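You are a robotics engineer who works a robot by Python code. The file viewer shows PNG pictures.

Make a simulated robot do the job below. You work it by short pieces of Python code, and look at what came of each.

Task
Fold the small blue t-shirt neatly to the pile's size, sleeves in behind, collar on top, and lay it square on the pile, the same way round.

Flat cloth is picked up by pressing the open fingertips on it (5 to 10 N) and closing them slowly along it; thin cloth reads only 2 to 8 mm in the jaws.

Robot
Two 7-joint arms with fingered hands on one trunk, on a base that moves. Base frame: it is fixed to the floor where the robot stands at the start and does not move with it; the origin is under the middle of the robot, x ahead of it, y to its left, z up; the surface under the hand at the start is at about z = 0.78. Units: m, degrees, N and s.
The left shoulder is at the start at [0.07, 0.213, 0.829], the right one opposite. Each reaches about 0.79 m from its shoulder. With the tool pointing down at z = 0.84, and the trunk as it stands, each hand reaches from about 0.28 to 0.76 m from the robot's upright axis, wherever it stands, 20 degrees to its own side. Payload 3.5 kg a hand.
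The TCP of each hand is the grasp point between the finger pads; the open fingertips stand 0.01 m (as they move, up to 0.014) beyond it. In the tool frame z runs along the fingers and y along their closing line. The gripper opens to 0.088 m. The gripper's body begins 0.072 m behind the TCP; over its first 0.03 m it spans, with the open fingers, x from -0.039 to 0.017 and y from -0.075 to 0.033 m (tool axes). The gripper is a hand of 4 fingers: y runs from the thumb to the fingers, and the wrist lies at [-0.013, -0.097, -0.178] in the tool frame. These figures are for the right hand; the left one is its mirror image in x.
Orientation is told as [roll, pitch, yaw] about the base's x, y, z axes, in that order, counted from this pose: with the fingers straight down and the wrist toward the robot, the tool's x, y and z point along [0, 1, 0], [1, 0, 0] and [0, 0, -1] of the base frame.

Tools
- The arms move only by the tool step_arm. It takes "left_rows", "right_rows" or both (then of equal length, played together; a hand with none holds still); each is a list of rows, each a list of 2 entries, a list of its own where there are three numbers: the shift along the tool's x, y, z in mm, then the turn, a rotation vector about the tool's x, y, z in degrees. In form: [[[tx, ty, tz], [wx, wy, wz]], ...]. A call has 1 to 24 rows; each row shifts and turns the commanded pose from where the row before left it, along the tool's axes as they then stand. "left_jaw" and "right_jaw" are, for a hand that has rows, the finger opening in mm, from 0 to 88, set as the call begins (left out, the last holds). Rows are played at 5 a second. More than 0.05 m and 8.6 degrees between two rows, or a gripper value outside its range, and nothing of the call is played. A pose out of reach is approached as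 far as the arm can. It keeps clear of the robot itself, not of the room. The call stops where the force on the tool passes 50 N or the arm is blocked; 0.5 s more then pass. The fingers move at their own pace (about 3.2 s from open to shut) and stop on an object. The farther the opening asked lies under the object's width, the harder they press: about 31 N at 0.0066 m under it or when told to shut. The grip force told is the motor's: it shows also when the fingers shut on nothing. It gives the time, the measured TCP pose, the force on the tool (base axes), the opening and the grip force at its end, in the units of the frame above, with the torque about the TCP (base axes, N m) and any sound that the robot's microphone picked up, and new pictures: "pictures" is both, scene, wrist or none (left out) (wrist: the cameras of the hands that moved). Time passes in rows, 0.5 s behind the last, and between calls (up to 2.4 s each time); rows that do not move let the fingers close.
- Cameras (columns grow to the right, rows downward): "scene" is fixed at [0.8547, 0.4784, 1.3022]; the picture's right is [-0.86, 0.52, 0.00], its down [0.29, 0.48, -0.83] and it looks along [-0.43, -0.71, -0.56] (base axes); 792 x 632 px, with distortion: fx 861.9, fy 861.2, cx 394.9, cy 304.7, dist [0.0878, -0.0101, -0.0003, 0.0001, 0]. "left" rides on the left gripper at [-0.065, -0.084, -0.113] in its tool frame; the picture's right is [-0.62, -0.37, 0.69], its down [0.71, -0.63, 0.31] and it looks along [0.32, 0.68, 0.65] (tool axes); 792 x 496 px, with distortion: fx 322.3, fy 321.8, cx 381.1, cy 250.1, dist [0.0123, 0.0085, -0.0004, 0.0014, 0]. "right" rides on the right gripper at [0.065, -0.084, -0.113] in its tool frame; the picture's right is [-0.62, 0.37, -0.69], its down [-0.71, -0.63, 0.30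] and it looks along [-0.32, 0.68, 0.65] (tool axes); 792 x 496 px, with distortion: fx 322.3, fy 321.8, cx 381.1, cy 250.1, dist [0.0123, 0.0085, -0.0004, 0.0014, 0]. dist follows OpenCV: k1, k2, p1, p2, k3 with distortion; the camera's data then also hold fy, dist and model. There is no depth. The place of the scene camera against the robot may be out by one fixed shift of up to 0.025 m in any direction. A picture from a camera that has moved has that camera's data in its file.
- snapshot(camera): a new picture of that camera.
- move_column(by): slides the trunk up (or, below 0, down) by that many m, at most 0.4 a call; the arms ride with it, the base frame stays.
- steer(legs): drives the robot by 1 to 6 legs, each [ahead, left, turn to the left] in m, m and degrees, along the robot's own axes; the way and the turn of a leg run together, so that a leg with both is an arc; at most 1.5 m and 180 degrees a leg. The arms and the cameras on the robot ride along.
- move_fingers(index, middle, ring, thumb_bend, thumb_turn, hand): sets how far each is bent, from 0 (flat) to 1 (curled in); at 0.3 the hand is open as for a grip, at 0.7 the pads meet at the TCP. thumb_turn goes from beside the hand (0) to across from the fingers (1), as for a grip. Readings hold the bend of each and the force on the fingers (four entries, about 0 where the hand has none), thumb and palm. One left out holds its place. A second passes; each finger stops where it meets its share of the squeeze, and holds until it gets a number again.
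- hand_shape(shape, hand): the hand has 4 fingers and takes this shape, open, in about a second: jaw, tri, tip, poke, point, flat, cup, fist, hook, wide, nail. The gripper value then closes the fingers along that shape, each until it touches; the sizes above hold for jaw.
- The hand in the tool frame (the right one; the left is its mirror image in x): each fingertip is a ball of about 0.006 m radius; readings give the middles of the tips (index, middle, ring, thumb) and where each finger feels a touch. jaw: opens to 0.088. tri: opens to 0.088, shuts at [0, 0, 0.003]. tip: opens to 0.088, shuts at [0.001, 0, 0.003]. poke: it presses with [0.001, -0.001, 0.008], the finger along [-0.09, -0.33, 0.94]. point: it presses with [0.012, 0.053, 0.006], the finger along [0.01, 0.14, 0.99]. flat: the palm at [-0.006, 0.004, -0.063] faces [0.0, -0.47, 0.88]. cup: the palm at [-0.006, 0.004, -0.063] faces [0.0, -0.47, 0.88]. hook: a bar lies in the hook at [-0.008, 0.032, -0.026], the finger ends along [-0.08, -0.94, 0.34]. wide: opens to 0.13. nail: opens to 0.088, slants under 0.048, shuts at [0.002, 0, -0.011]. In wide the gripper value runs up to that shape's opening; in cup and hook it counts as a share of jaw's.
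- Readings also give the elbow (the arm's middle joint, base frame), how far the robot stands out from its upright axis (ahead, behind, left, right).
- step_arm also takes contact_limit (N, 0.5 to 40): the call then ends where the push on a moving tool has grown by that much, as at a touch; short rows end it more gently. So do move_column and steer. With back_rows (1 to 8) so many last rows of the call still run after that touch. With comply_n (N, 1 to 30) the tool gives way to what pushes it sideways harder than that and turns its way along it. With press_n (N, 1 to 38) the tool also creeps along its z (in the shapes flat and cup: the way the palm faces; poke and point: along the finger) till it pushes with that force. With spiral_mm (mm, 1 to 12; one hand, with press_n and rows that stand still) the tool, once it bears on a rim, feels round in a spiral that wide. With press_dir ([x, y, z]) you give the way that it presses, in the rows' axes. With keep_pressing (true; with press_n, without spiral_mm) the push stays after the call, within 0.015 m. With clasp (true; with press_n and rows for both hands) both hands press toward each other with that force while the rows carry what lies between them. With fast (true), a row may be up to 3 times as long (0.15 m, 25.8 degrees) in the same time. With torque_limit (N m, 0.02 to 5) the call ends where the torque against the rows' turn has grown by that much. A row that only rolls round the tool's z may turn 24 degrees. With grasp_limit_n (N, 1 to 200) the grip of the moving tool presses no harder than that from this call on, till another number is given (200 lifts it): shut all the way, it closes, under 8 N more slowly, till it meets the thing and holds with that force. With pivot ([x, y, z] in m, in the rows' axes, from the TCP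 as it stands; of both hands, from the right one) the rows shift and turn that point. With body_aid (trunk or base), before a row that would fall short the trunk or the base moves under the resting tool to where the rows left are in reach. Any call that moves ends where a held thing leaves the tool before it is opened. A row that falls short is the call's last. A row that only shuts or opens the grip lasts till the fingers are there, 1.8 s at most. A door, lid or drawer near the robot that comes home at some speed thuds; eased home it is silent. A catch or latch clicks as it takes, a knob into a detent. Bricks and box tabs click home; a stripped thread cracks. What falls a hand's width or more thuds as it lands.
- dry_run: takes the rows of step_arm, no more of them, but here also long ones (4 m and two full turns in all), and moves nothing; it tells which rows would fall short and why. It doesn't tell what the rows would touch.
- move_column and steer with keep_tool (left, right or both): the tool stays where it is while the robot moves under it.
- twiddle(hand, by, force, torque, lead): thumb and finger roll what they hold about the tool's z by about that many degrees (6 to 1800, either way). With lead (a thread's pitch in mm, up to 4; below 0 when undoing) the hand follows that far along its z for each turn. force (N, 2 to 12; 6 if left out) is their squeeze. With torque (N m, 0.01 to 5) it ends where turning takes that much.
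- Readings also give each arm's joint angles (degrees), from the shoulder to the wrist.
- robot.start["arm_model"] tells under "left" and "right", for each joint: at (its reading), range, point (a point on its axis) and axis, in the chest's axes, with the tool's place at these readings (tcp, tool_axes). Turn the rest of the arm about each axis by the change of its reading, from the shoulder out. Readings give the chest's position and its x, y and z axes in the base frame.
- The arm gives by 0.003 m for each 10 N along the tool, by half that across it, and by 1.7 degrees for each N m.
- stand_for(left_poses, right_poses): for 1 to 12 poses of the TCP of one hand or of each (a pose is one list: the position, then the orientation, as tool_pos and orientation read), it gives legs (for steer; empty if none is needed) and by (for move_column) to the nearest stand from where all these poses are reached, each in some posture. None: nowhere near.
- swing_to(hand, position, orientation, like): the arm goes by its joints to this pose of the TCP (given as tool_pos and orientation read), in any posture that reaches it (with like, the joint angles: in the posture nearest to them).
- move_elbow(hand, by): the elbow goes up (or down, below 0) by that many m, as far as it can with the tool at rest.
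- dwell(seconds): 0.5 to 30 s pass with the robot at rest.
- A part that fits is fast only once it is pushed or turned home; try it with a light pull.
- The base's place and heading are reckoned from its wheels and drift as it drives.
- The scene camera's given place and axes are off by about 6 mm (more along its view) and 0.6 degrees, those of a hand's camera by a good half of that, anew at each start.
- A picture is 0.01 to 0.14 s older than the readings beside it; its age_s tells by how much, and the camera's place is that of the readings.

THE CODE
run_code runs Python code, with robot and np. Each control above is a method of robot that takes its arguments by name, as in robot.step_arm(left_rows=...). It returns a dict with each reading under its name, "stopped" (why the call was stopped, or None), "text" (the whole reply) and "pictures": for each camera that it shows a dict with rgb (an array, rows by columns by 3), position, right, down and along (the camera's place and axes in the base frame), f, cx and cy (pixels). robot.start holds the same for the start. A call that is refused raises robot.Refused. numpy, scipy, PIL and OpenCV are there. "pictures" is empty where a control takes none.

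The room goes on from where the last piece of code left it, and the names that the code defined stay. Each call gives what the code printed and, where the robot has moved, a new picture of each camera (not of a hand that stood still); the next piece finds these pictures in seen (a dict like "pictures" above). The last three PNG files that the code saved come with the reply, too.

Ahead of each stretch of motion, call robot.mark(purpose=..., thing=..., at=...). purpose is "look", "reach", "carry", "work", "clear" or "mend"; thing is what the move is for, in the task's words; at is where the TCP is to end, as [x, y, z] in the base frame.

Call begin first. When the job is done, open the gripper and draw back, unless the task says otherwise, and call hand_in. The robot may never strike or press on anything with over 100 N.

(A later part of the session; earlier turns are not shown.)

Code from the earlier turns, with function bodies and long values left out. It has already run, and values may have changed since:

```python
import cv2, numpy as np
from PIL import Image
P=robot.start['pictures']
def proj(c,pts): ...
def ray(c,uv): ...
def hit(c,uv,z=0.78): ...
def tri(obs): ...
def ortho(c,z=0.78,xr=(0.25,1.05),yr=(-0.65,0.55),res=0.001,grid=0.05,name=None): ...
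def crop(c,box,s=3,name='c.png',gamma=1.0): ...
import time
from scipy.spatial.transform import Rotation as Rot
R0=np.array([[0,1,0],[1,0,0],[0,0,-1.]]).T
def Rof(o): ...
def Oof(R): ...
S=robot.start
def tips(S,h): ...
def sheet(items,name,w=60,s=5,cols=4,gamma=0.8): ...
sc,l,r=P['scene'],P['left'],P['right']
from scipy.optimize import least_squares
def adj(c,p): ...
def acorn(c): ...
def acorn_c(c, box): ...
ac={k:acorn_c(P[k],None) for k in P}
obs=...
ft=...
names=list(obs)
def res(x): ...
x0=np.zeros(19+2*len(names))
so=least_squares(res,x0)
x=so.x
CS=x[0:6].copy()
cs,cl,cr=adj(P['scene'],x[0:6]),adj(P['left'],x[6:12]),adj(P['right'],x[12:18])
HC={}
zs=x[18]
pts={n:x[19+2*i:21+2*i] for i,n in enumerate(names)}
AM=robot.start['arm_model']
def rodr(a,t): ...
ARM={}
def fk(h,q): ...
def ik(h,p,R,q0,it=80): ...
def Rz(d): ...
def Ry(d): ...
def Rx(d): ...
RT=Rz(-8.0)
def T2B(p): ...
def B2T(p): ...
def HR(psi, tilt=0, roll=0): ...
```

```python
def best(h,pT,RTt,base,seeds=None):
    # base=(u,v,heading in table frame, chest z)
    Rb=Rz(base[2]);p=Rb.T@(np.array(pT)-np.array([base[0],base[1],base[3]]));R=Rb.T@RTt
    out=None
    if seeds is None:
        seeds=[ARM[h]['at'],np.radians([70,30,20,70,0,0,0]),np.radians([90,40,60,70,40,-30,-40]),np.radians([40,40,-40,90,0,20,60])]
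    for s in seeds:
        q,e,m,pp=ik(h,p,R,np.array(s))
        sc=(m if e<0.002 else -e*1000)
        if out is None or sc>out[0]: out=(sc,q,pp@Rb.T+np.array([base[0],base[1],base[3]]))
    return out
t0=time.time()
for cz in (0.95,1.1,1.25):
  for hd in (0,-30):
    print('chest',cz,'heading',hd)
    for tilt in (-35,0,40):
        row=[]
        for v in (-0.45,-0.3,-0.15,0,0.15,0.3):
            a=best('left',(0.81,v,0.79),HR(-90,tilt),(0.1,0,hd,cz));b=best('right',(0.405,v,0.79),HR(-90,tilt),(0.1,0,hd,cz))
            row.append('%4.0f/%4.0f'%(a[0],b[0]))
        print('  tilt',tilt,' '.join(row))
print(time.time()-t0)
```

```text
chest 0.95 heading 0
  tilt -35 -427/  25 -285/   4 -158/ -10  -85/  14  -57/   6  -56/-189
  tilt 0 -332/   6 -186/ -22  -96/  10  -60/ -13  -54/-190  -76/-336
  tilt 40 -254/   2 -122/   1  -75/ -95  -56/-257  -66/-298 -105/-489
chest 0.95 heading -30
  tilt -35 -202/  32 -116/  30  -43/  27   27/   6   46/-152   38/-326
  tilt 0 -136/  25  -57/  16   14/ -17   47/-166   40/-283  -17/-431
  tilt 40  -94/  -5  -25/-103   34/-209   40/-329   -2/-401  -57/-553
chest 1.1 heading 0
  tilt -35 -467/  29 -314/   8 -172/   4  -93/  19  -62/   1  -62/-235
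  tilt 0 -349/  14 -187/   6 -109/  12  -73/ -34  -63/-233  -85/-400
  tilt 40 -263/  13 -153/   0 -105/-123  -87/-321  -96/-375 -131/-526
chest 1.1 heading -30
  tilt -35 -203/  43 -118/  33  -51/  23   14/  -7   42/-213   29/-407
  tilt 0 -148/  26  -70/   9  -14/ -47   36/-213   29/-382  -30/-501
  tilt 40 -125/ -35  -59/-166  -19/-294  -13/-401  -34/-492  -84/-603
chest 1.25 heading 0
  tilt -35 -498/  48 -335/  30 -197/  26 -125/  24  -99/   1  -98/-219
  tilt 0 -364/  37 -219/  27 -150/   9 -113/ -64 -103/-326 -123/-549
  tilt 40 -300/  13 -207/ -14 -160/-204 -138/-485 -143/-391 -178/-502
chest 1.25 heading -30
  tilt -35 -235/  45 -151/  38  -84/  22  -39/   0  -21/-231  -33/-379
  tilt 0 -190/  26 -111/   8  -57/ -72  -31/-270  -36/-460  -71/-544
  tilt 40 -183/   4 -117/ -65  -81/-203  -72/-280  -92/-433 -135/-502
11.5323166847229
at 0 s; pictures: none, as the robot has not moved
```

```python
t0=time.time()
for bu in (0.05,0.15):
 for cz in (1.0,1.12):
  for hd in (-45,-60):
    print('u',bu,'chest',cz,'heading',hd)
    for tilt,z in ((-30,0.79),(0,0.79),(25,0.79),(0,1.13)):
        row=[]
        for v in (-0.55,-0.45,-0.35,-0.25,-0.15,-0.05,0.05):
            a=best('left',(0.81,v,z),HR(-85,tilt),(bu,0,hd,cz));b=best('right',(0.40,v,z),HR(-80,tilt),(bu,0,hd,cz))
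            row.append('%4.0f/%4.0f'%(a[0],b[0]))
        print('  tilt %3d z %.2f'%(tilt,z),' '.join(row))
print(time.time()-t0)
```

```text
u 0.05 chest 1.0 heading -45
  tilt -30 z 0.79 -225/  17 -169/  20 -115/  19  -70/  12  -32/   2   -3/ -88   34/-196
  tilt   0 z 0.79 -168/  22 -115/  15  -65/   6  -26/ -29   24/-121   41/-222   42/-297
  tilt  25 z 0.79 -142/  14  -85/   1  -38/ -58   -5/-142   36/-231   41/-313   33/-370
  tilt   0 z 1.13 -213/  10 -162/   3 -119/ -51  -85/ -61  -58/ -83  -48/-138  -47/-231
u 0.05 chest 1.0 heading -60
  tilt -30 z 0.79 -187/ -29 -130/ -49  -77/ -37  -34/ -54   20/-111   43/-187   41/-262
  tilt   0 z 0.79 -129/ -42  -72/ -11  -28/ -57   30/-129   47/-210   36/-274   29/-326
  tilt  25 z 0.79  -96/  14  -44/ -47   -3/-143   44/-226   53/-305   47/-343   33/-391
  tilt   0 z 1.13 -174/ -40 -127/ -77  -88/ -94  -57/-117  -38/-141  -31/-192  -39/-267
u 0.05 chest 1.12 heading -45
  tilt -30 z 0.79 -235/  16 -176/  20 -123/  18  -77/  11  -42/  -5  -15/-113   18/-235
  tilt   0 z 0.79 -188/  24 -130/  15  -81/   4  -40/ -42  -13/-151   22/-263   23/-371
  tilt  25 z 0.79 -166/  14 -107/   1  -64/ -88  -31/-197  -11/-304   -5/-400  -14/-451
  tilt   0 z 1.13 -184/  11 -130/  10  -85/   5  -48/ -23  -21/ -93   -5/-152   -5/-212
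u 0.05 chest 1.12 heading -60
  tilt -30 z 0.79 -193/ -41 -136/ -75  -85/ -58  -44/ -73  -12/-135   33/-223   40/-320
  tilt   0 z 0.79 -144/ -88  -86/   4  -45/ -65   -8/-153   36/-250   43/-345   35/-411
  tilt  25 z 0.79 -119/  15  -69/  14  -28/  10   -3/-280   26/-402   23/-436  -11/-474
  tilt   0 z 1.13 -144/ -31  -90/ -77  -51/ -82  -17/-112   25/-143   23/-189   16/-249
u 0.15 chest 1.0 heading -45
  tilt -30 z 0.79 -176/  37 -112/  37  -55/  33   15/  27   46/  14   41/  -9   38/-123
  tilt   0 z 0.79 -112/  33  -50/  25   25/  15   57/   3   51/ -65   40/-156   31/-166
  tilt  25 z 0.79  -76/  18  -15/   5   52/ -35   68/-104   60/-190   58/-244   48/-310
  tilt   0 z 1.13 -161/  15 -105/   4  -58/ -15  -19/ -73   28/-118   21/ -61   10/-135
u 0.15 chest 1.0 heading -60
  tilt -30 z 0.79 -133/  11  -71/  18  -13/  18   49/  12   40/   1   37/ -86   34/-119
  tilt   0 z 0.79  -67/  21   -7/  15   55/   5   45/ -38   33/-127   24/-134   30/-187
  tilt  25 z 0.79  -30/  13   47/  -3   68/ -79   58/-159   47/-226   36/-268   29/-325
  tilt   0 z 1.13 -120/   6  -68/   2  -23/  -6   26/ -52   13/-161    3/-138   -5/-165
u 0.15 chest 1.12 heading -45
  tilt -30 z 0.79 -185/  38 -121/  37  -63/  32  -13/  22   46/   8   57/ -46   53/-174
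  tilt   0 z 0.79 -128/  33  -66/  24  -12/  10   51/ -11   67/-105   59/-214   52/-323
  tilt  25 z 0.79 -102/  16  -42/   1   29/ -84   56/-172   62/-256   60/-337   50/-394
  tilt   0 z 1.13 -127/  19  -68/  12  -19/   7   38/   2   28/ -11   17/ -84    8/-168
u 0.15 chest 1.12 heading -60
  tilt -30 z 0.79 -139/  10  -78/  18  -23/  16   47/   8   55/ -21   50/-126   45/-247
  tilt   0 z 0.79  -84/  23  -23/  14   47/   1   67/ -67   57/-174   46/-292   42/-344
  tilt  25 z 0.79  -56/  26   17/ -12   55/-133   62/-242   60/-321   49/-144   43/-238
  tilt   0 z 1.13  -86/  14  -30/  15   35/  11   24/   4   13/ -17    3/-106  -46/-193
21.382888793945312
at 0 s; pictures: none, as the robot has not moved
```

```python
for z in (0.805,0.815,0.825):
    print(z,'right silhouette scene',B2T(hit(cs,[(0,110+275/5),(400/5,110+212/5),(750/5,110+167/5)],z))[:,:2].ravel(),'rightcam',B2T(hit(cr,[(370+820/6,370+70/6),(370+700/6,370+700/6)],z))[:,:2].ravel())
for z in (0.79,0.8): print(z,'green lower left edge',B2T(hit(cs,[(30/5,110+688/5),(1008/5,110+540/5)],z))[:,:2].ravel())
print('red base',B2T(hit(cs,[(1020/5,110+610/5),(70/5,110+743/5)],0.781)))
print('green neck',B2T(tri([(cs,(760/5,110+335/5)),(cr,(370+490/6,370+340/6))])[0]))
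a=ortho(cs,z=0.812,xr=(0.48,0.9),yr=(-0.72,-0.33),res=0.0006);b=ortho(cr,z=0.812,xr=(0.48,0.9),yr=(-0.72,-0.33),res=0.0006)
Image.fromarray(np.hstack([a,b])).save('c1.png')
for bu in (0.08,0.0):
  for cz in (0.95,1.05,1.12):
    out=[]
    for (u,z,tl,dv) in ((0.826,0.79,0,0),(0.85,1.17,35,-0.09),(0.65,1.0,30,-0.09),(0.45,0.80,25,-0.09),(0.40,0.80,25,-0.09)):
        a=best('left',(u,0.31+dv,z),HR(0,tl),(bu,0.05,0,cz));b=best('right',(u,-0.105+dv,z),HR(0,tl),(bu,0.05,0,cz))
        out.append('%4.0f/%4.0f (el z %.2f)'%(a[0],b[0],a[2][3,2]))
    print(bu,cz,out)
```

```text
0.805 right silhouette scene [ 0.8545 -0.5418  0.7579 -0.5472  0.6683 -0.5447] rightcam [ 0.8784 -0.538   0.6804 -0.5401]
0.815 right silhouette scene [ 0.8531 -0.518   0.7586 -0.5233  0.6708 -0.5209] rightcam [ 0.8647 -0.5226  0.6727 -0.5246]
0.825 right silhouette scene [ 0.8517 -0.4943  0.7592 -0.4994  0.6734 -0.4971] rightcam [ 0.851  -0.5072  0.6651 -0.5091]
0.79 green lower left edge [ 0.8604 -0.3471  0.646  -0.3371]
0.8 green lower left edge [ 0.8589 -0.328   0.6488 -0.3182]
red base [[ 0.6483 -0.3185  0.781 ]
 [ 0.8549 -0.3355  0.781 ]]
green neck [ 0.6867 -0.4103  0.8176]
0.08 0.95 ['  26/  19 (el z 1.00)', ' -13/ -14 (el z 1.09)', '  22/  21 (el z 1.15)', '-229/-186 (el z 1.20)', '-355/-317 (el z 1.14)']
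0.08 1.05 ['  19/  18 (el z 1.04)', '  34/  39 (el z 1.21)', '  24/  24 (el z 1.19)', ' -82/ -80 (el z 1.13)', '-144/-135 (el z 1.13)']
0.08 1.12 [' -11/ -10 (el z 1.03)', '  42/  49 (el z 1.26)', '  23/  22 (el z 1.22)', '   2/   3 (el z 1.11)', ' -25/ -22 (el z 1.11)']
0.0 0.95 [' -61/ -62 (el z 0.95)', ' -75/ -76 (el z 1.09)', '  31/  34 (el z 1.12)', ' -27/ -21 (el z 1.17)', '-139/-121 (el z 1.19)']
0.0 1.05 [' -67/ -67 (el z 1.00)', ' -42/ -42 (el z 1.17)', '  41/  43 (el z 1.19)', '   5/   5 (el z 1.17)', ' -39/ -36 (el z 1.04)']
0.0 1.12 [' -79/ -79 (el z 1.04)', ' -24/ -25 (el z 1.18)', '  43/  42 (el z 1.21)', '  14/  15 (el z 1.17)', '   6/   7 (el z 1.12)']
at 0 s; pictures: c1.png
```

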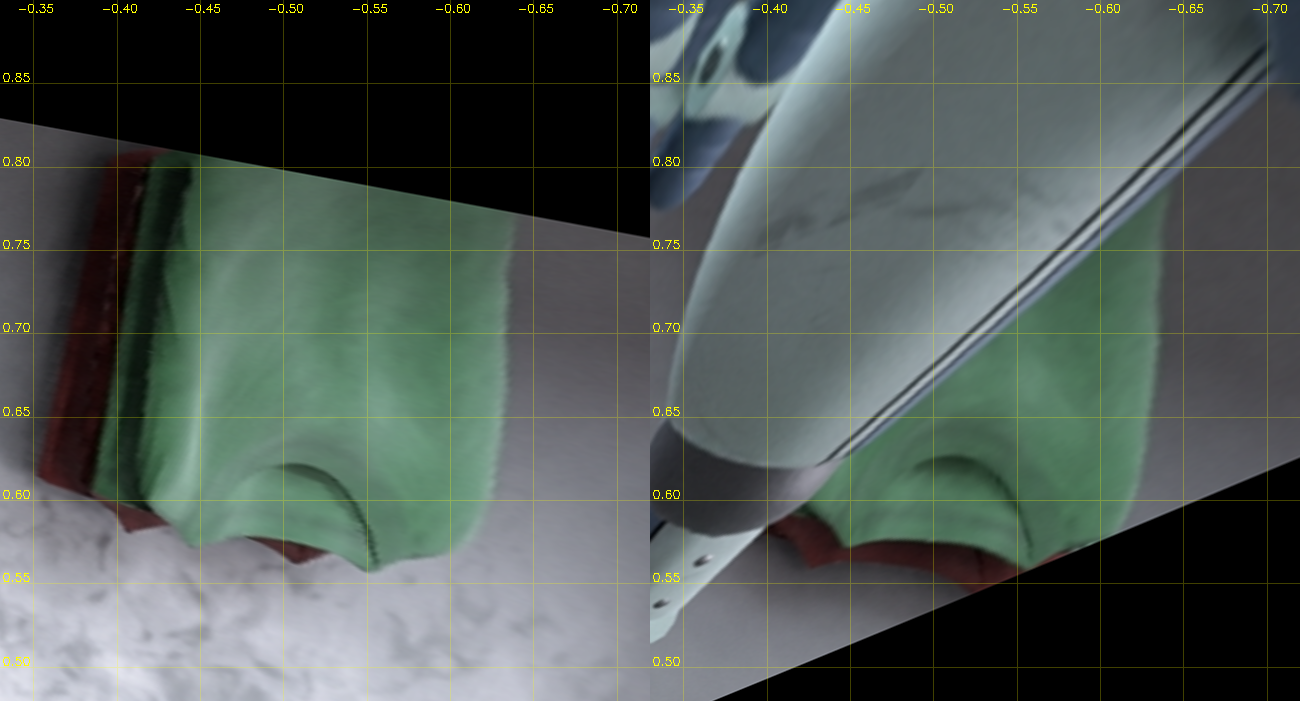

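```python
from scipy.interpolate import CubicSpline, PchipInterpolator
from scipy.spatial.transform import Slerp
ST={'S':robot.start}
def pose(h,S=None):
    S=S or ST['S'];return RT.T@np.array(S[h+'_tool_pos']),RT.T@Rof(S[h+'_orientation'])
def ptr(R):
    a=Rot.from_matrix(R@R0.T).as_euler('ZYX',degrees=True);return np.array([a[0],-a[1],a[2]])
def rep(S,full=False):
    ST['S']=S
    print('t',S['time_s'],'stopped',S['stopped'],'base',S.get('robot x, y, heading'),'chest z',S['chest position'][2])
    for h in('left','right'):
        p,R=pose(h);print(' ',h,'T',p,'psi/tilt/roll',ptr(R).round(1),'F',(RT.T@np.array(S[h+'_contact_force'])).round(1),'open',S[h+'_opening'],'grip',S[h+'_finger_force'],'ff',S[h+'_finger forces'],'q',np.round(S[h+'_joint angles']))
    if full: print(S['text'])
    return S
def sample(p0,R0_,wps,n,ease=True,ts=None):
    Ps=np.array([p0]+[np.array(w[0],float) for w in wps]);Rs=Rot.from_matrix([R0_]+[w[1] for w in wps])
    if ts is None:
        d=np.linalg.norm(np.diff(Ps,axis=0),axis=1)+0.15*(Rs[:-1].inv()*Rs[1:]).magnitude()+1e-6
        ts=np.r_[0,np.cumsum(d)]/d.sum()
    ts=np.array(ts,float);ts[-1]=1
    s=np.arange(1,n+1)/n
    if ease:
        a=0.25;s=np.where(s<a,s*s/(2*a),np.where(s>1-a,1-a-(1-s)**2/(2*a),s-a/2))/(1-a)
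    s=np.clip(s,0,1)
    return PchipInterpolator(ts,Ps)(s),Slerp(ts,Rs)(s).as_matrix()
def rows_of(p0,R0_,Ps,Rs):
    rows=[];p,R=p0,R0_
    for q,Q in zip(Ps,Rs):
        rows.append([(R.T@(q-p)*1000).round(2).tolist(),np.degrees(Rot.from_matrix(R.T@Q).as_rotvec()).round(3).tolist()]);p,R=q,Q
    return rows
def plan(L=None,R=None,n=12,ease=True,ts=None,start=None):
    kw={}
    for h,w in(('left',L),('right',R)):
        if w is None: continue
        p0,Q0=(start or {}).get(h) or pose(h)
        kw[h+'_rows']=rows_of(p0,Q0,*sample(p0,Q0,w,n,ease,ts))
        m=np.array(kw[h+'_rows']);a,b=np.linalg.norm(m[:,0],axis=1).max(),np.linalg.norm(m[:,1],axis=1).max()
        if a>50 or b>8.6: print('ROW TOO LONG',h,a,b)
    return kw
def dry(kw):
    r=robot.dry_run(**kw);print('DRY:',r['text'][:700] if isinstance(r,dict) else r);return r
def still(n): return [[[0,0,0],[0,0,0]]]*n
def mark(purpose,thing,pT): robot.mark(purpose=purpose,thing=thing,at=[round(float(v),4) for v in T2B(pT)])
SC={'p':CS.copy()}
def cam(k,c,S=None):
    # corrected camera, in the table frame
    if k=='scene': c=adj(c,SC['p'])
    else:
        Rt=Rof((S or ST['S'])[k+'_orientation']);c=adj(c,np.r_[Rt@HC[k][0],Rt@HC[k][1]])
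    for a in('position','right','down','along'): c[a]=RT.T@np.array(c[a])
    return c
def cams():
    return {k:cam(k,robot.snapshot(camera=k)['pictures'][k]) for k in('scene','left','right')}
UF=0.8235
mark('reach','small blue t-shirt',(UF,0.31,0.79))
rep(robot.steer(legs=[[0.083,0.046,-8.0]]))
kw=plan(L=[((UF,0.31,0.85),HR(0))],R=[((UF,-0.105,0.85),HR(0))],n=13)
dry(kw)
dry(plan(L=[((UF,0.31,0.788),HR(0))],R=[((UF,-0.105,0.788),HR(0))],n=13))
```

```text
t 1.7 stopped None base [0.087, 0.0369, -8.0] chest z 0.8288
  left T [0.5736 0.222  1.033 ] psi/tilt/roll [ 0.4 -0.3  0.2] F [-0.2 -0.   0.1] open 0.0876 grip 0.0 ff [0.0, 0.1, 0.0, 0.1, 0.0, 0.1] q [163.   7.  42.  55.  80. -53. -52.]
  right T [ 0.5841 -0.1077  1.021 ] psi/tilt/roll [-0.   0.1 -0.4] F [ 0.2 -0.1 -0.3] open 0.0876 grip 0.1 ff [0.0, 0.1, 0.0, 0.0, 0.0, 0.0] q [162.   7.  45.  58.  77. -50. -48.]
DRY: left hand would fall short: row 11, 12 (row 11: the arm is stretched; short by 0.013 m and 0.0 degrees; the last pose is in reach with the trunk moved by 0.1 m; with body_aid the robot looks for a place from which the rows are in reach)
right hand would fall short: row 11, 12 (row 11: the arm is stretched; short by 0.012 m and 0.0 degrees; the last pose is in reach with the trunk moved by 0.1 m; with body_aid the robot looks for a place from which the rows are in reach)
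left fingertips at the last pose, as now bent (base frame): [[0.906, 0.181, 0.848], [0.909, 0.194, 0.847], [0.911, 0.208, 0.85], [0.809, 0.199, 0.849]]
right fingertips at the last pose, as now bent (base frame): [[0.85, -0.2
DRY: every row is in reach
left fingertips at the last pose, as now bent (base frame): [[0.906, 0.181, 0.786], [0.909, 0.194, 0.785], [0.911, 0.208, 0.788], [0.809, 0.199, 0.787]]
right fingertips at the last pose, as now bent (base frame): [[0.85, -0.22, 0.786], [0.849, -0.234, 0.785], [0.847, -0.248, 0.788], [0.751, -0.212, 0.787]]
at 2 s; pictures: scene, right, left
```

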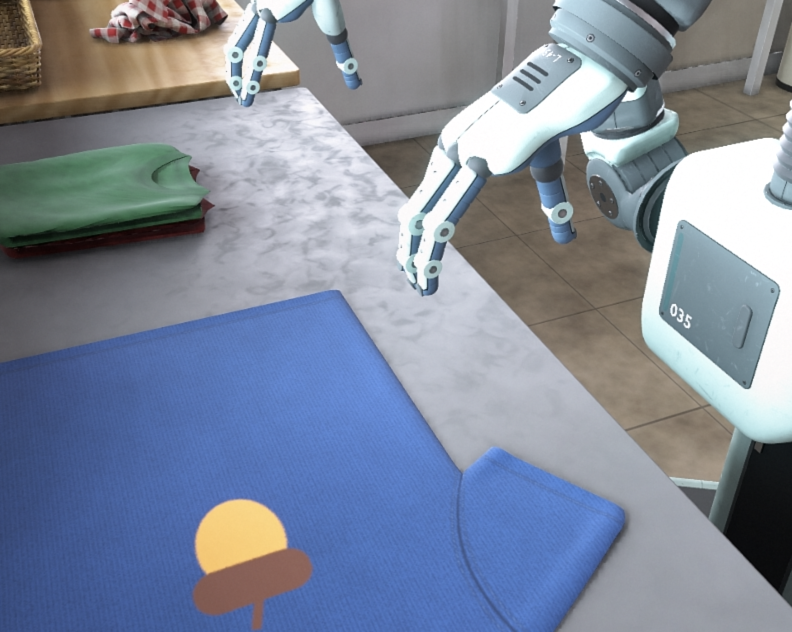

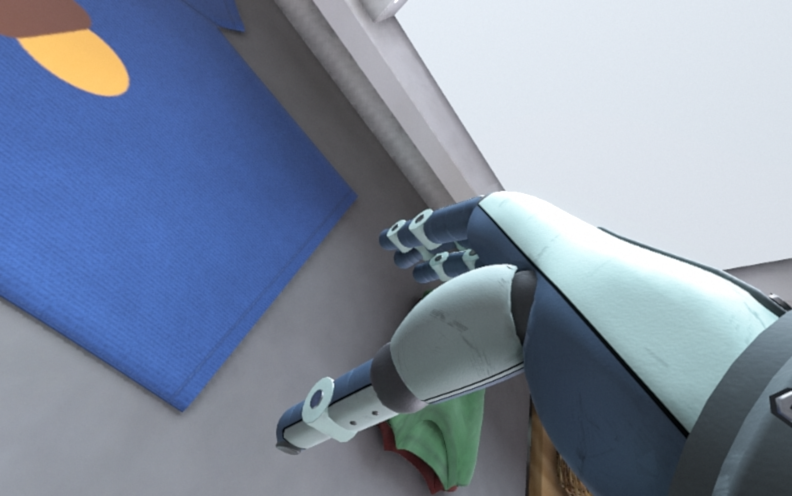

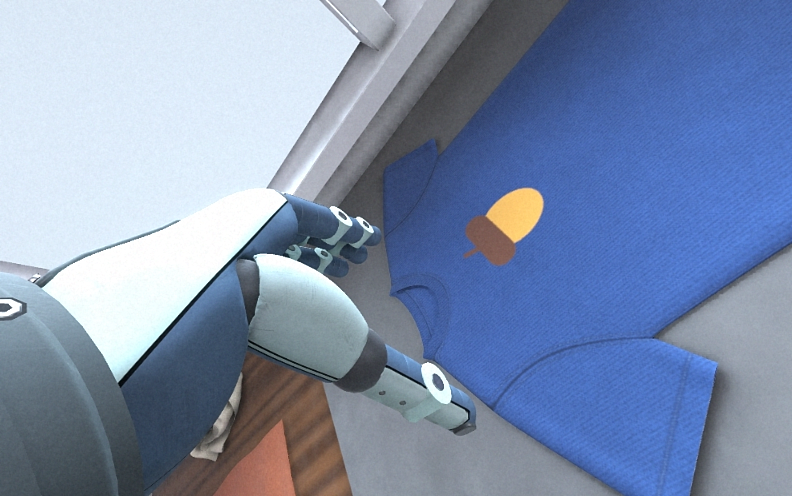

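```python
rep(robot.move_column(by=0.14,keep_tool='both'))
kw=plan(L=[((UF,0.31,0.84),HR(0))],R=[((UF,-0.105,0.84),HR(0))],n=13)
r=dry(kw)
if 'every row' in r['text']:
    rep(robot.step_arm(**kw,left_jaw=60,right_jaw=60))
    C=cams()
    a=ortho(C['left'],z=0.785,xr=(0.68,1.05),yr=(0.1,0.48),res=0.0006,grid=0.025);b=ortho(C['right'],z=0.785,xr=(0.68,1.05),yr=(-0.28,0.1),res=0.0006,grid=0.025)
    Image.fromarray(np.hstack([a,b])).save('c1.png')
    print(ST['S']['left_fingertips'],ST['S']['right_fingertips'])
```

```text
t 4.5 stopped None base [0.0871, 0.037, -8.0] chest z 0.968
  left T [0.5744 0.2222 1.0323] psi/tilt/roll [ 0.2 -0.3 -0.1] F [ 0.  -0.2  0.2] open 0.0876 grip 0.0 ff [0.0, 0.0, 0.1, 0.0, 0.0, 0.0] q [158.  29.  58.  98.  70. -24. -25.]
  right T [ 0.5851 -0.1076  1.0196] psi/tilt/roll [ 0.1  0.3 -0.4] F [ 0.2  0.  -0.2] open 0.0876 grip 0.0 ff [0.1, 0.0, 0.0, 0.1, 0.0, 0.0] q [155.  28.  58.  98.  68. -22. -23.]
DRY: every row is in reach
left fingertips at the last pose, as now bent (base frame): [[0.905, 0.183, 0.839], [0.908, 0.197, 0.839], [0.91, 0.21, 0.842], [0.808, 0.201, 0.84]]
right fingertips at the last pose, as now bent (base frame): [[0.848, -0.221, 0.838], [0.847, -0.235, 0.837], [0.845, -0.249, 0.84], [0.749, -0.212, 0.84]]
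t 7.7 stopped None base [0.0871, 0.037, -8.0] chest z 0.9694
  left T [0.8249 0.3126 0.8409] psi/tilt/roll [ 0.1 -0.   0.4] F [-0.4  0.   0.1] open 0.0614 grip 0.1 ff [0.0, 0.0, 0.0, 0.0, 0.0, 0.1] q [106.   8.  33.  21.  37. -38. -46.]
  right T [ 0.8244 -0.1044  0.8401] psi/tilt/roll [ 0.1 -0.2  0.1] F [ 0.2  0.1 -0.3] open 0.0612 grip 0.0 ff [0.0, 0.0, 0.0, 0.0, 0.1, 0.0] q [105.  -4.  31.  18.  40. -39. -37.]
[[-0.0048, 0.0367, 0.0044], [0.0099, 0.0364, 0.0035], [0.0235, 0.0375, 0.0008], [0.0001, -0.0361, 0.0031]] [[0.0053, 0.0359, 0.0039], [-0.0093, 0.0359, 0.0032], [-0.023, 0.0369, -0.0001], [0.0004, -0.0355, 0.0027]]
at 8 s; pictures: scene, right, left, c1.png
```

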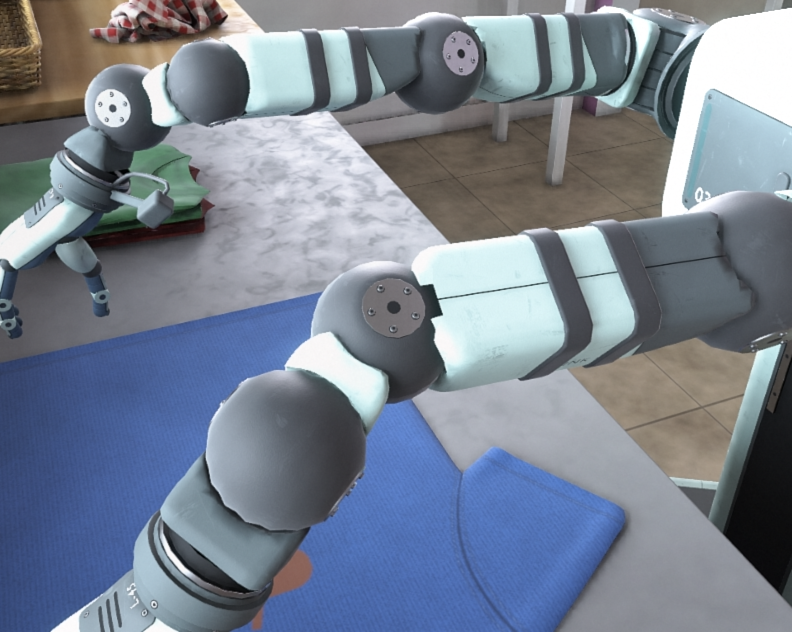

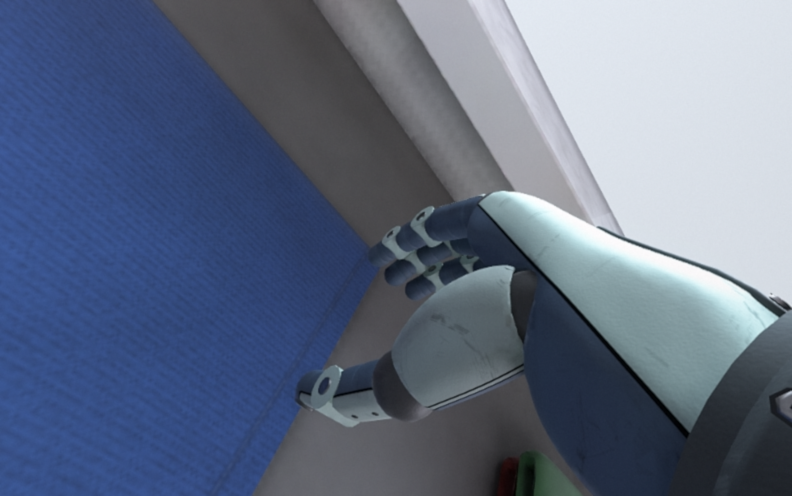

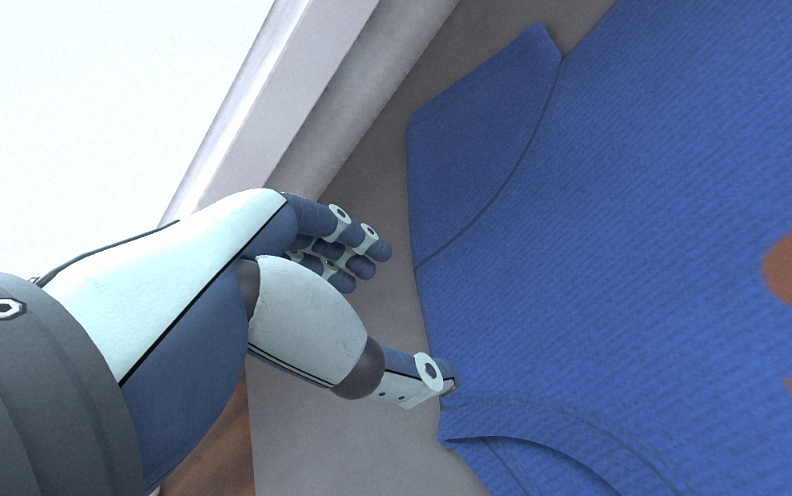

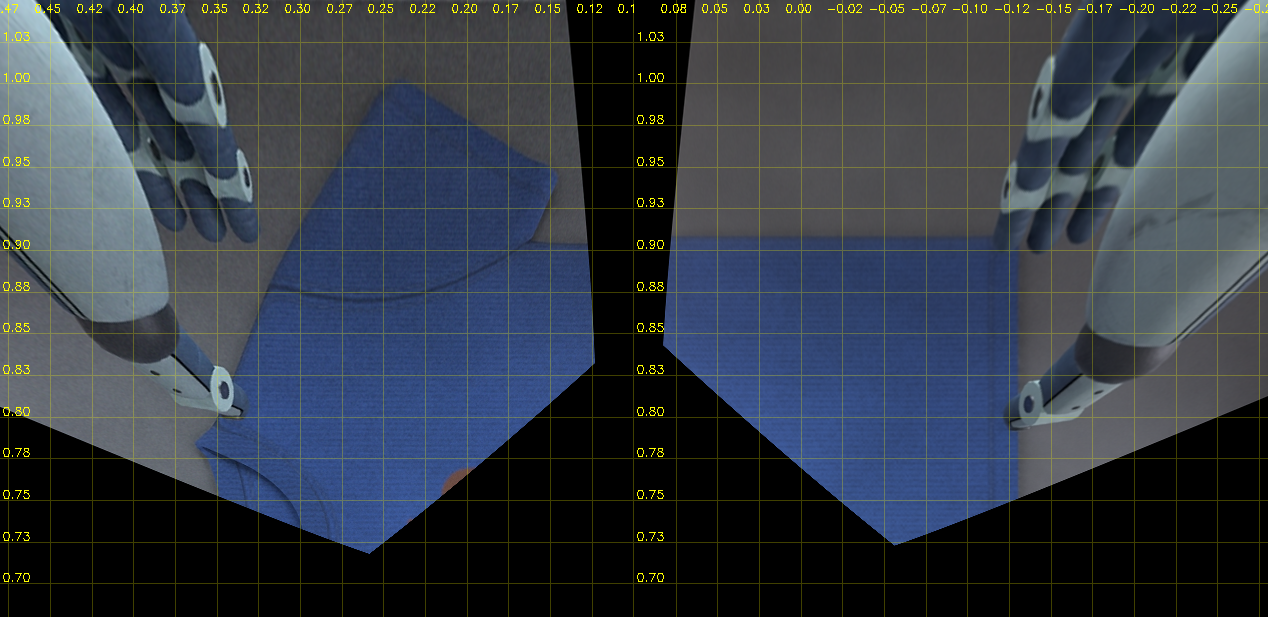

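```python
mark('reach','small blue t-shirt',(UF,0.304,0.79))
rep(robot.step_arm(**plan(L=[((UF,0.304,0.802),HR(0))],R=[((UF,-0.105,0.802),HR(0))],n=5)))
rep(robot.step_arm(left_rows=still(6),right_rows=still(6),press_n=7),True)
```

```text
t 9.3 stopped None base [0.0871, 0.037, -8.0] chest z 0.9694
  left T [0.8235 0.3029 0.802 ] psi/tilt/roll [ 0.1 -0.2 -0.1] F [-0.2  0.3  0.1] open 0.0614 grip 0.2 ff [0.0, 0.0, 0.0, 0.0, 0.0, 0.0] q [104.  10.  39.  27.  38. -30. -47.]
  right T [ 0.824  -0.1057  0.8018] psi/tilt/roll [ 0.  -0.2  0.1] F [ 0.2  0.  -0.6] open 0.0612 grip 0.1 ff [0.0, 0.0, 0.0, 0.0, 0.0, 0.1] q [102.  -2.  38.  22.  41. -31. -40.]
t 10.8 stopped None base [0.0871, 0.037, -8.0] chest z 0.9694
  left T [0.8226 0.3035 0.7869] psi/tilt/roll [ 0.1 -0.  -0.1] F [0.2 0.4 3.3] open 0.0614 grip 0.1 ff [0.0, 0.1, 0.1, 0.0, 0.1, 0.0] q [103.  11.  40.  29.  36. -28. -46.]
  right T [ 0.8243 -0.1059  0.7915] psi/tilt/roll [-0.   0.2 -0. ] F [0.1 0.2 5.8] open 0.0612 grip 0.0 ff [0.1, 0.0, 0.2, 0.0, 0.0, 0.0] q [102.  -1.  39.  22.  40. -29. -40.]
time_s: 10.8
left_tool_pos: [0.8568, 0.1861, 0.7869]
left_orientation: [-0.1, 0.0, -7.9]
left_contact_force: [0.3, 0.4, 3.3]
left_mean force: [-0.2, 0.11, 0.52]
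left_moment: [0.0, -0.04, 0.01]
left_opening: 0.0614
left_finger_force: 0.1
left_shape: jaw
left_bend: [0.42, 0.43, 0.42, 0.42, 0.99]
left_finger forces: [0.0, 0.1, 0.1, 0.0, 0.1, 0.0]
left_fingertips: [[-0.0048, 0.0367, 0.0044], [0.0099, 0.0364, 0.0035], [0.0235, 0.0375, 0.0008], [0.0001, -0.0361, 0.0031]]
left_joint angles: [103.2, 11.0, 39.5, 28.6, 36.4, -28.1, -46.4]
left_elbow: [0.48, 0.237, 1.015]
right_tool_pos: [0.8015, -0.2196, 0.7915]
right_orientation: [0.0, -0.2, -8.0]
right_contact_force: [0.1, 0.2, 5.8]
right_mean force: [-0.04, 0.02, 1.89]
right_moment: [-0.04, -0.09, 0.0]
right_opening: 0.0612
right_finger_force: 0.0
right_shape: jaw
right_bend: [0.42, 0.43, 0.43, 0.42, 0.99]
right_finger forces: [0.1, 0.0, 0.2, 0.0, 0.0, 0.0]
right_fingertips: [[0.0053, 0.0359, 0.0039], [-0.0089, 0.0357, 0.0028], [-0.023, 0.0369, -0.0001], [-0.0008, -0.0364, 0.0031]]
right_joint angles: [101.5, -1.3, 38.8, 22.4, 40.4, -28.6, -40.5]
right_elbow: [0.421, -0.198, 1.0061]
left joints allow a turn about the tool's z of: [20.0, -20.0]
right joints allow a turn about the tool's z of: [20.0, -30.0]
trunk travel left (down, up): [-0.532, 0.308]
robot x, y, heading: [0.0871, 0.037, -8.0]
stands out: [0.8, 0.26, 0.32, 0.28]
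chest position: [0.0911, 0.0396, 0.9694]
chest axes: [[0.99, -0.1412, -0.0031], [0.1412, 0.99, -0.0005], [0.0031, 0.0001, 1.0]]
at 11 s; pictures: scene, right, left
```

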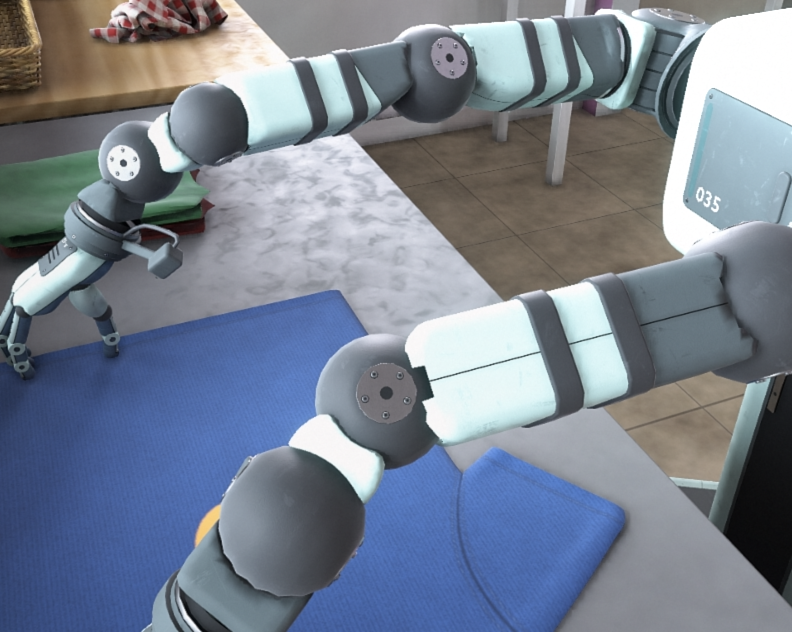

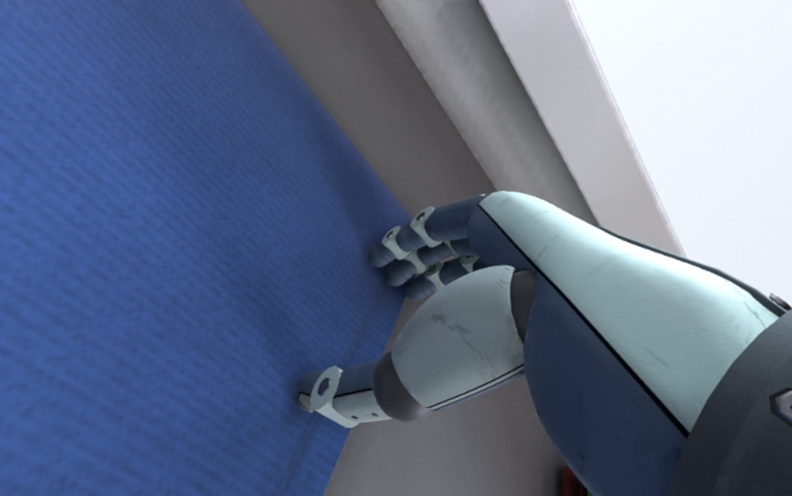

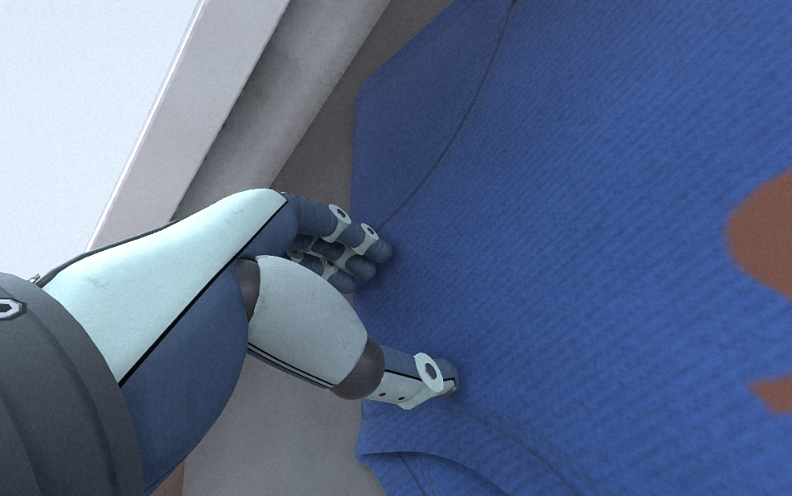

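```python
rep(robot.step_arm(left_rows=still(4),right_rows=still(4),press_n=7))
rep(robot.step_arm(left_rows=still(13),right_rows=still(13),press_n=7,left_jaw=0,right_jaw=0))
print(ST['S']['left_fingertips'],ST['S']['right_fingertips'])
```

```text
t 12.1 stopped None base [0.0871, 0.037, -8.0] chest z 0.9695
  left T [0.8232 0.3036 0.7862] psi/tilt/roll [ 0.1  0.3 -0.1] F [-0.1 -0.1  6.2] open 0.0591 grip 0.0 ff [0.0, 0.1, 0.0, 0.0, 0.0, 0.0] q [103.  11.  39.  28.  36. -28. -46.]
  right T [ 0.824  -0.106   0.7914] psi/tilt/roll [ 0.   0.3 -0. ] F [-0.5  0.6  7.4] open 0.0607 grip 0.0 ff [0.0, 0.1, 0.0, 0.0, 0.0, 0.1] q [101.  -1.  39.  22.  40. -28. -40.]
t 17.7 stopped None base [0.0871, 0.037, -8.0] chest z 0.9695
  left T [0.8229 0.3033 0.7869] psi/tilt/roll [ 0.1  0.1 -0.1] F [-1.  -0.3  7.7] open 0.0 grip 30.9 ff [0.0, 0.1, 0.0, 0.0, 0.0, 0.1] q [103.  11.  39.  28.  36. -28. -46.]
  right T [ 0.8228 -0.106   0.7924] psi/tilt/roll [-0.   0.1  0. ] F [-0.5 -0.2  6.9] open 0.0 grip 31.1 ff [0.0, 0.1, 0.0, 0.0, 0.1, 0.1] q [102.  -1.  39.  23.  41. -28. -40.]
[[-0.0042, 0.001, 0.0024], [0.0086, 0.0001, 0.0042], [0.0233, -0.0002, 0.0006], [0.0002, -0.0134, 0.003]] [[0.0049, 0.002, 0.0031], [-0.0092, 0.0014, 0.0031], [-0.0233, -0.0017, -0.0001], [-0.0003, -0.0127, 0.0025]]
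at 18 s; pictures: scene, right, left
```

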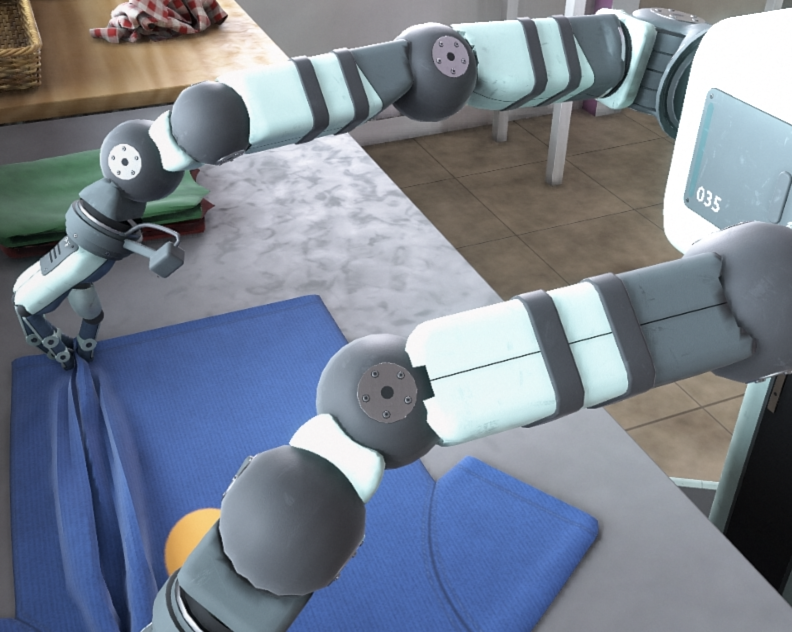

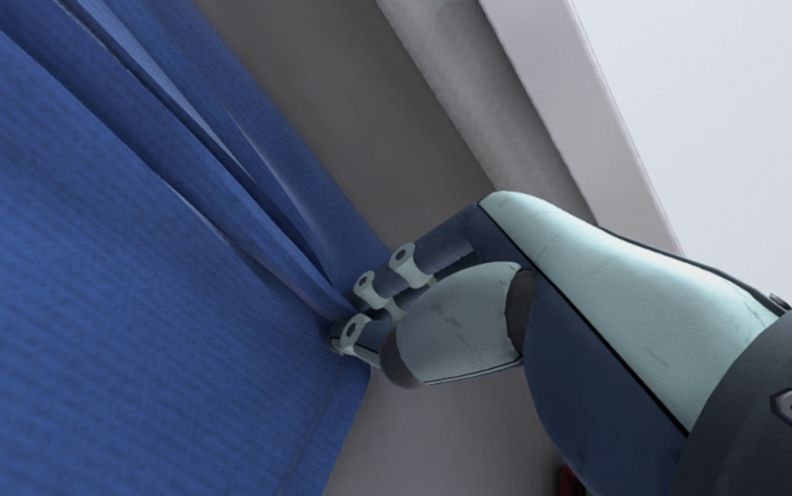

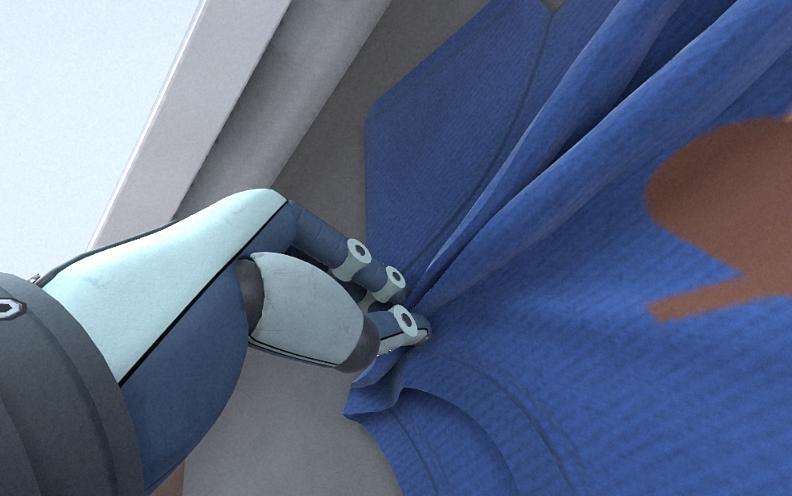

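```python
mark('work','small blue t-shirt',(0.85,0.225,1.18))
rep(robot.move_column(by=0.17))
```

```text
t 20.4 stopped None base [0.0871, 0.037, -8.0] chest z 1.1387
  left T [0.8248 0.3032 0.9504] psi/tilt/roll [ 0.1 -0.2 -0.1] F [-0.5 -0.4 -0.2] open 0.0 grip 30.7 ff [0.0, 0.1, 0.1, 0.0, 0.1, 0.1] q [103.  11.  39.  29.  35. -28. -45.]
  right T [ 0.8249 -0.105   0.9564] psi/tilt/roll [-0.  -0.2  0. ] F [-0.3  0.8 -0.4] open 0.0 grip 30.9 ff [0.1, 0.0, 0.0, 0.1, 0.0, 0.0] q [102.  -1.  39.  23.  40. -28. -40.]
at 21 s; pictures: scene, right, left
```

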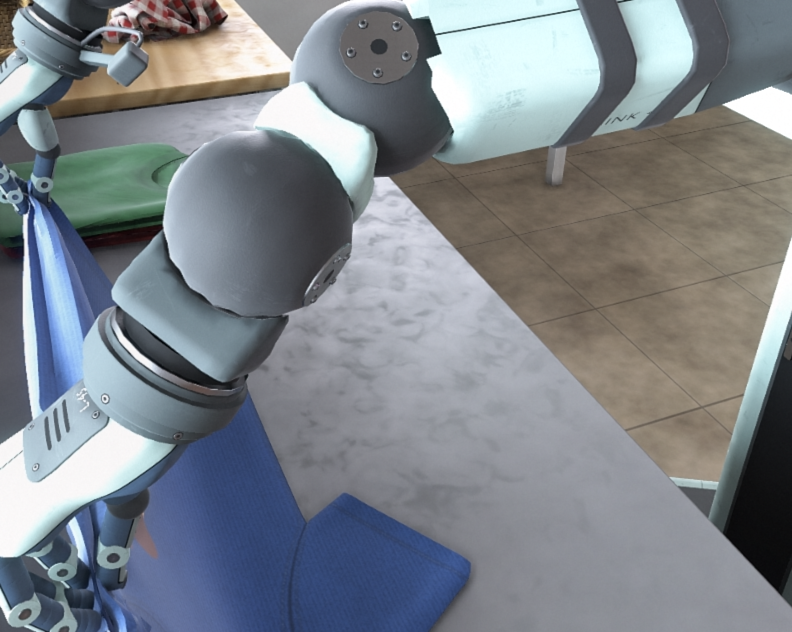

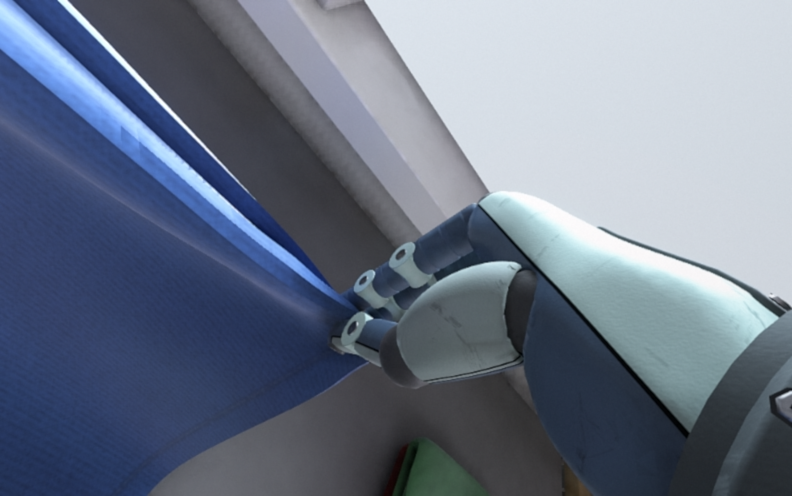

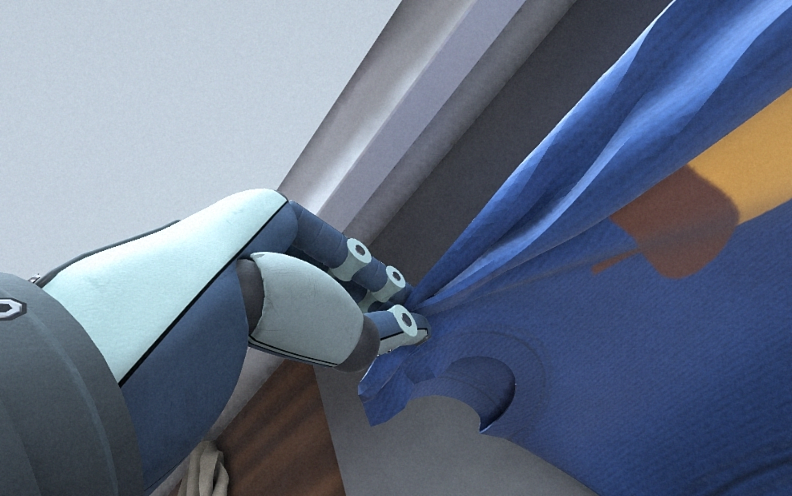

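```python
VL,VR=0.216,-0.197
kw=plan(L=[((0.85,VL,1.165),HR(0,25))],R=[((0.85,VR,1.170),HR(0,25))],n=14)
r=dry(kw)
if 'every row' in r['text']:
    rep(robot.step_arm(**kw))
```

```text
DRY: every row is in reach
left fingertips at the last pose, as now bent (base frame): [[0.868, 0.091, 1.165], [0.869, 0.105, 1.163], [0.869, 0.119, 1.166], [0.856, 0.098, 1.159]]
right fingertips at the last pose, as now bent (base frame): [[0.814, -0.309, 1.169], [0.811, -0.323, 1.169], [0.805, -0.336, 1.171], [0.799, -0.312, 1.164]]
t 27.0 stopped None base [0.0871, 0.037, -8.0] chest z 1.1384
  left T [0.8442 0.2165 1.1674] psi/tilt/roll [-0.1 25.1  0.1] F [-0.6 -0.6 -0.5] open 0.0 grip 31.4 ff [0.0, 0.1, 0.0, 0.0, 0.1, 0.1] q [125.  12.  49.  50.  38.  -5. -40.]
  right T [ 0.844  -0.1982  1.1729] psi/tilt/roll [-0.1 25.  -0.3] F [ 0.1  1.2 -0.6] open 0.0 grip 30.7 ff [0.0, 0.0, 0.0, 0.0, 0.1, 0.1] q [126.  20.  47.  49.  34.  -9. -46.]
at 27 s; pictures: scene, right, left
```

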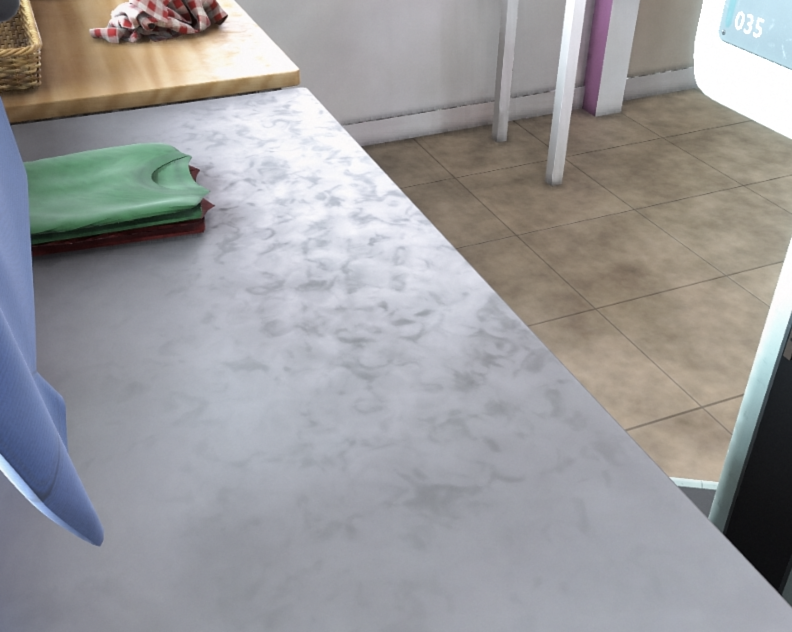

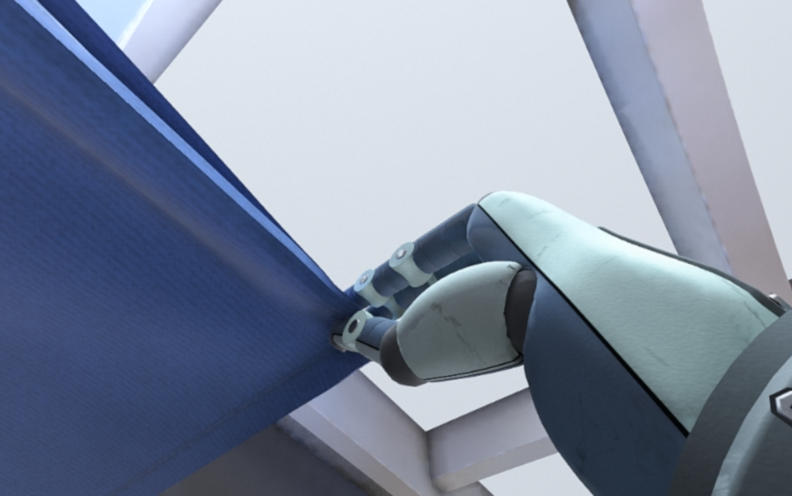

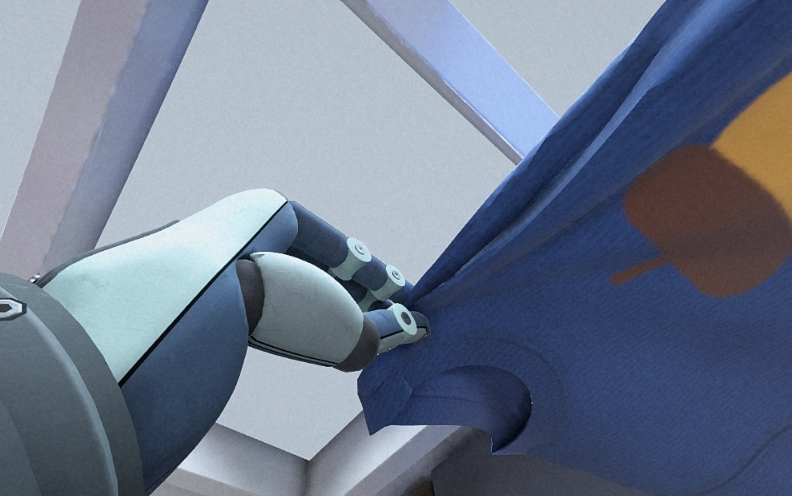

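```python
C=cams();s_=C['scene']
def hitax(c,uv,ax,val):
    d=ray(c,[uv])[0];p=np.array(c['position']);return p+d*(val-p[ax])/d[ax]
for v in (0.12,0.14,0.16): print(v,hitax(s_,(101,545),1,v))
for v in (0.04,0.06): print(v,hitax(s_,(65,398),1,v),hitax(s_,(36,372),1,v))
print('hem corner',hitax(s_,(30,250),1,-0.22))
crop(s_,(0,300,250,632),3,'c1.png',0.8)
for cz in (1.14,1.2):
  for tl in (10,25):
    print(cz,tl,[ '%.2f: %.0f/%.0f'%(u,best('left',(u,VL,0.80),HR(0,tl),(0.081,0.049,0,cz))[0],best('right',(u,VR,0.80),HR(0,tl),(0.081,0.049,0,cz))[0]) for u in (0.52,0.48,0.45,0.42,0.39)])
```

```text
0.12 [0.8181 0.12   0.7826]
0.14 [0.8169 0.14   0.8036]
0.16 [0.8157 0.16   0.8245]
0.04 [0.821  0.04   0.8603] [0.835  0.04   0.8894]
0.06 [0.8199 0.06   0.8755] [0.8334 0.06   0.9036]
hem corner [ 0.831  -0.22    0.8496]
1.14 10 ['0.52: 16/16', '0.48: 10/9', '0.45: 4/5', '0.42: -4/0', '0.39: -34/-31']
1.14 25 ['0.52: 16/17', '0.48: 9/11', '0.45: 5/7', '0.42: 2/3', '0.39: 0/0']
1.2 10 ['0.52: 25/25', '0.48: 18/20', '0.45: 15/15', '0.42: 11/12', '0.39: 7/8']
1.2 25 ['0.52: 28/24', '0.48: 20/21', '0.45: 15/16', '0.42: 8/13', '0.39: 2/11']
at 28 s; pictures: c1.png
```

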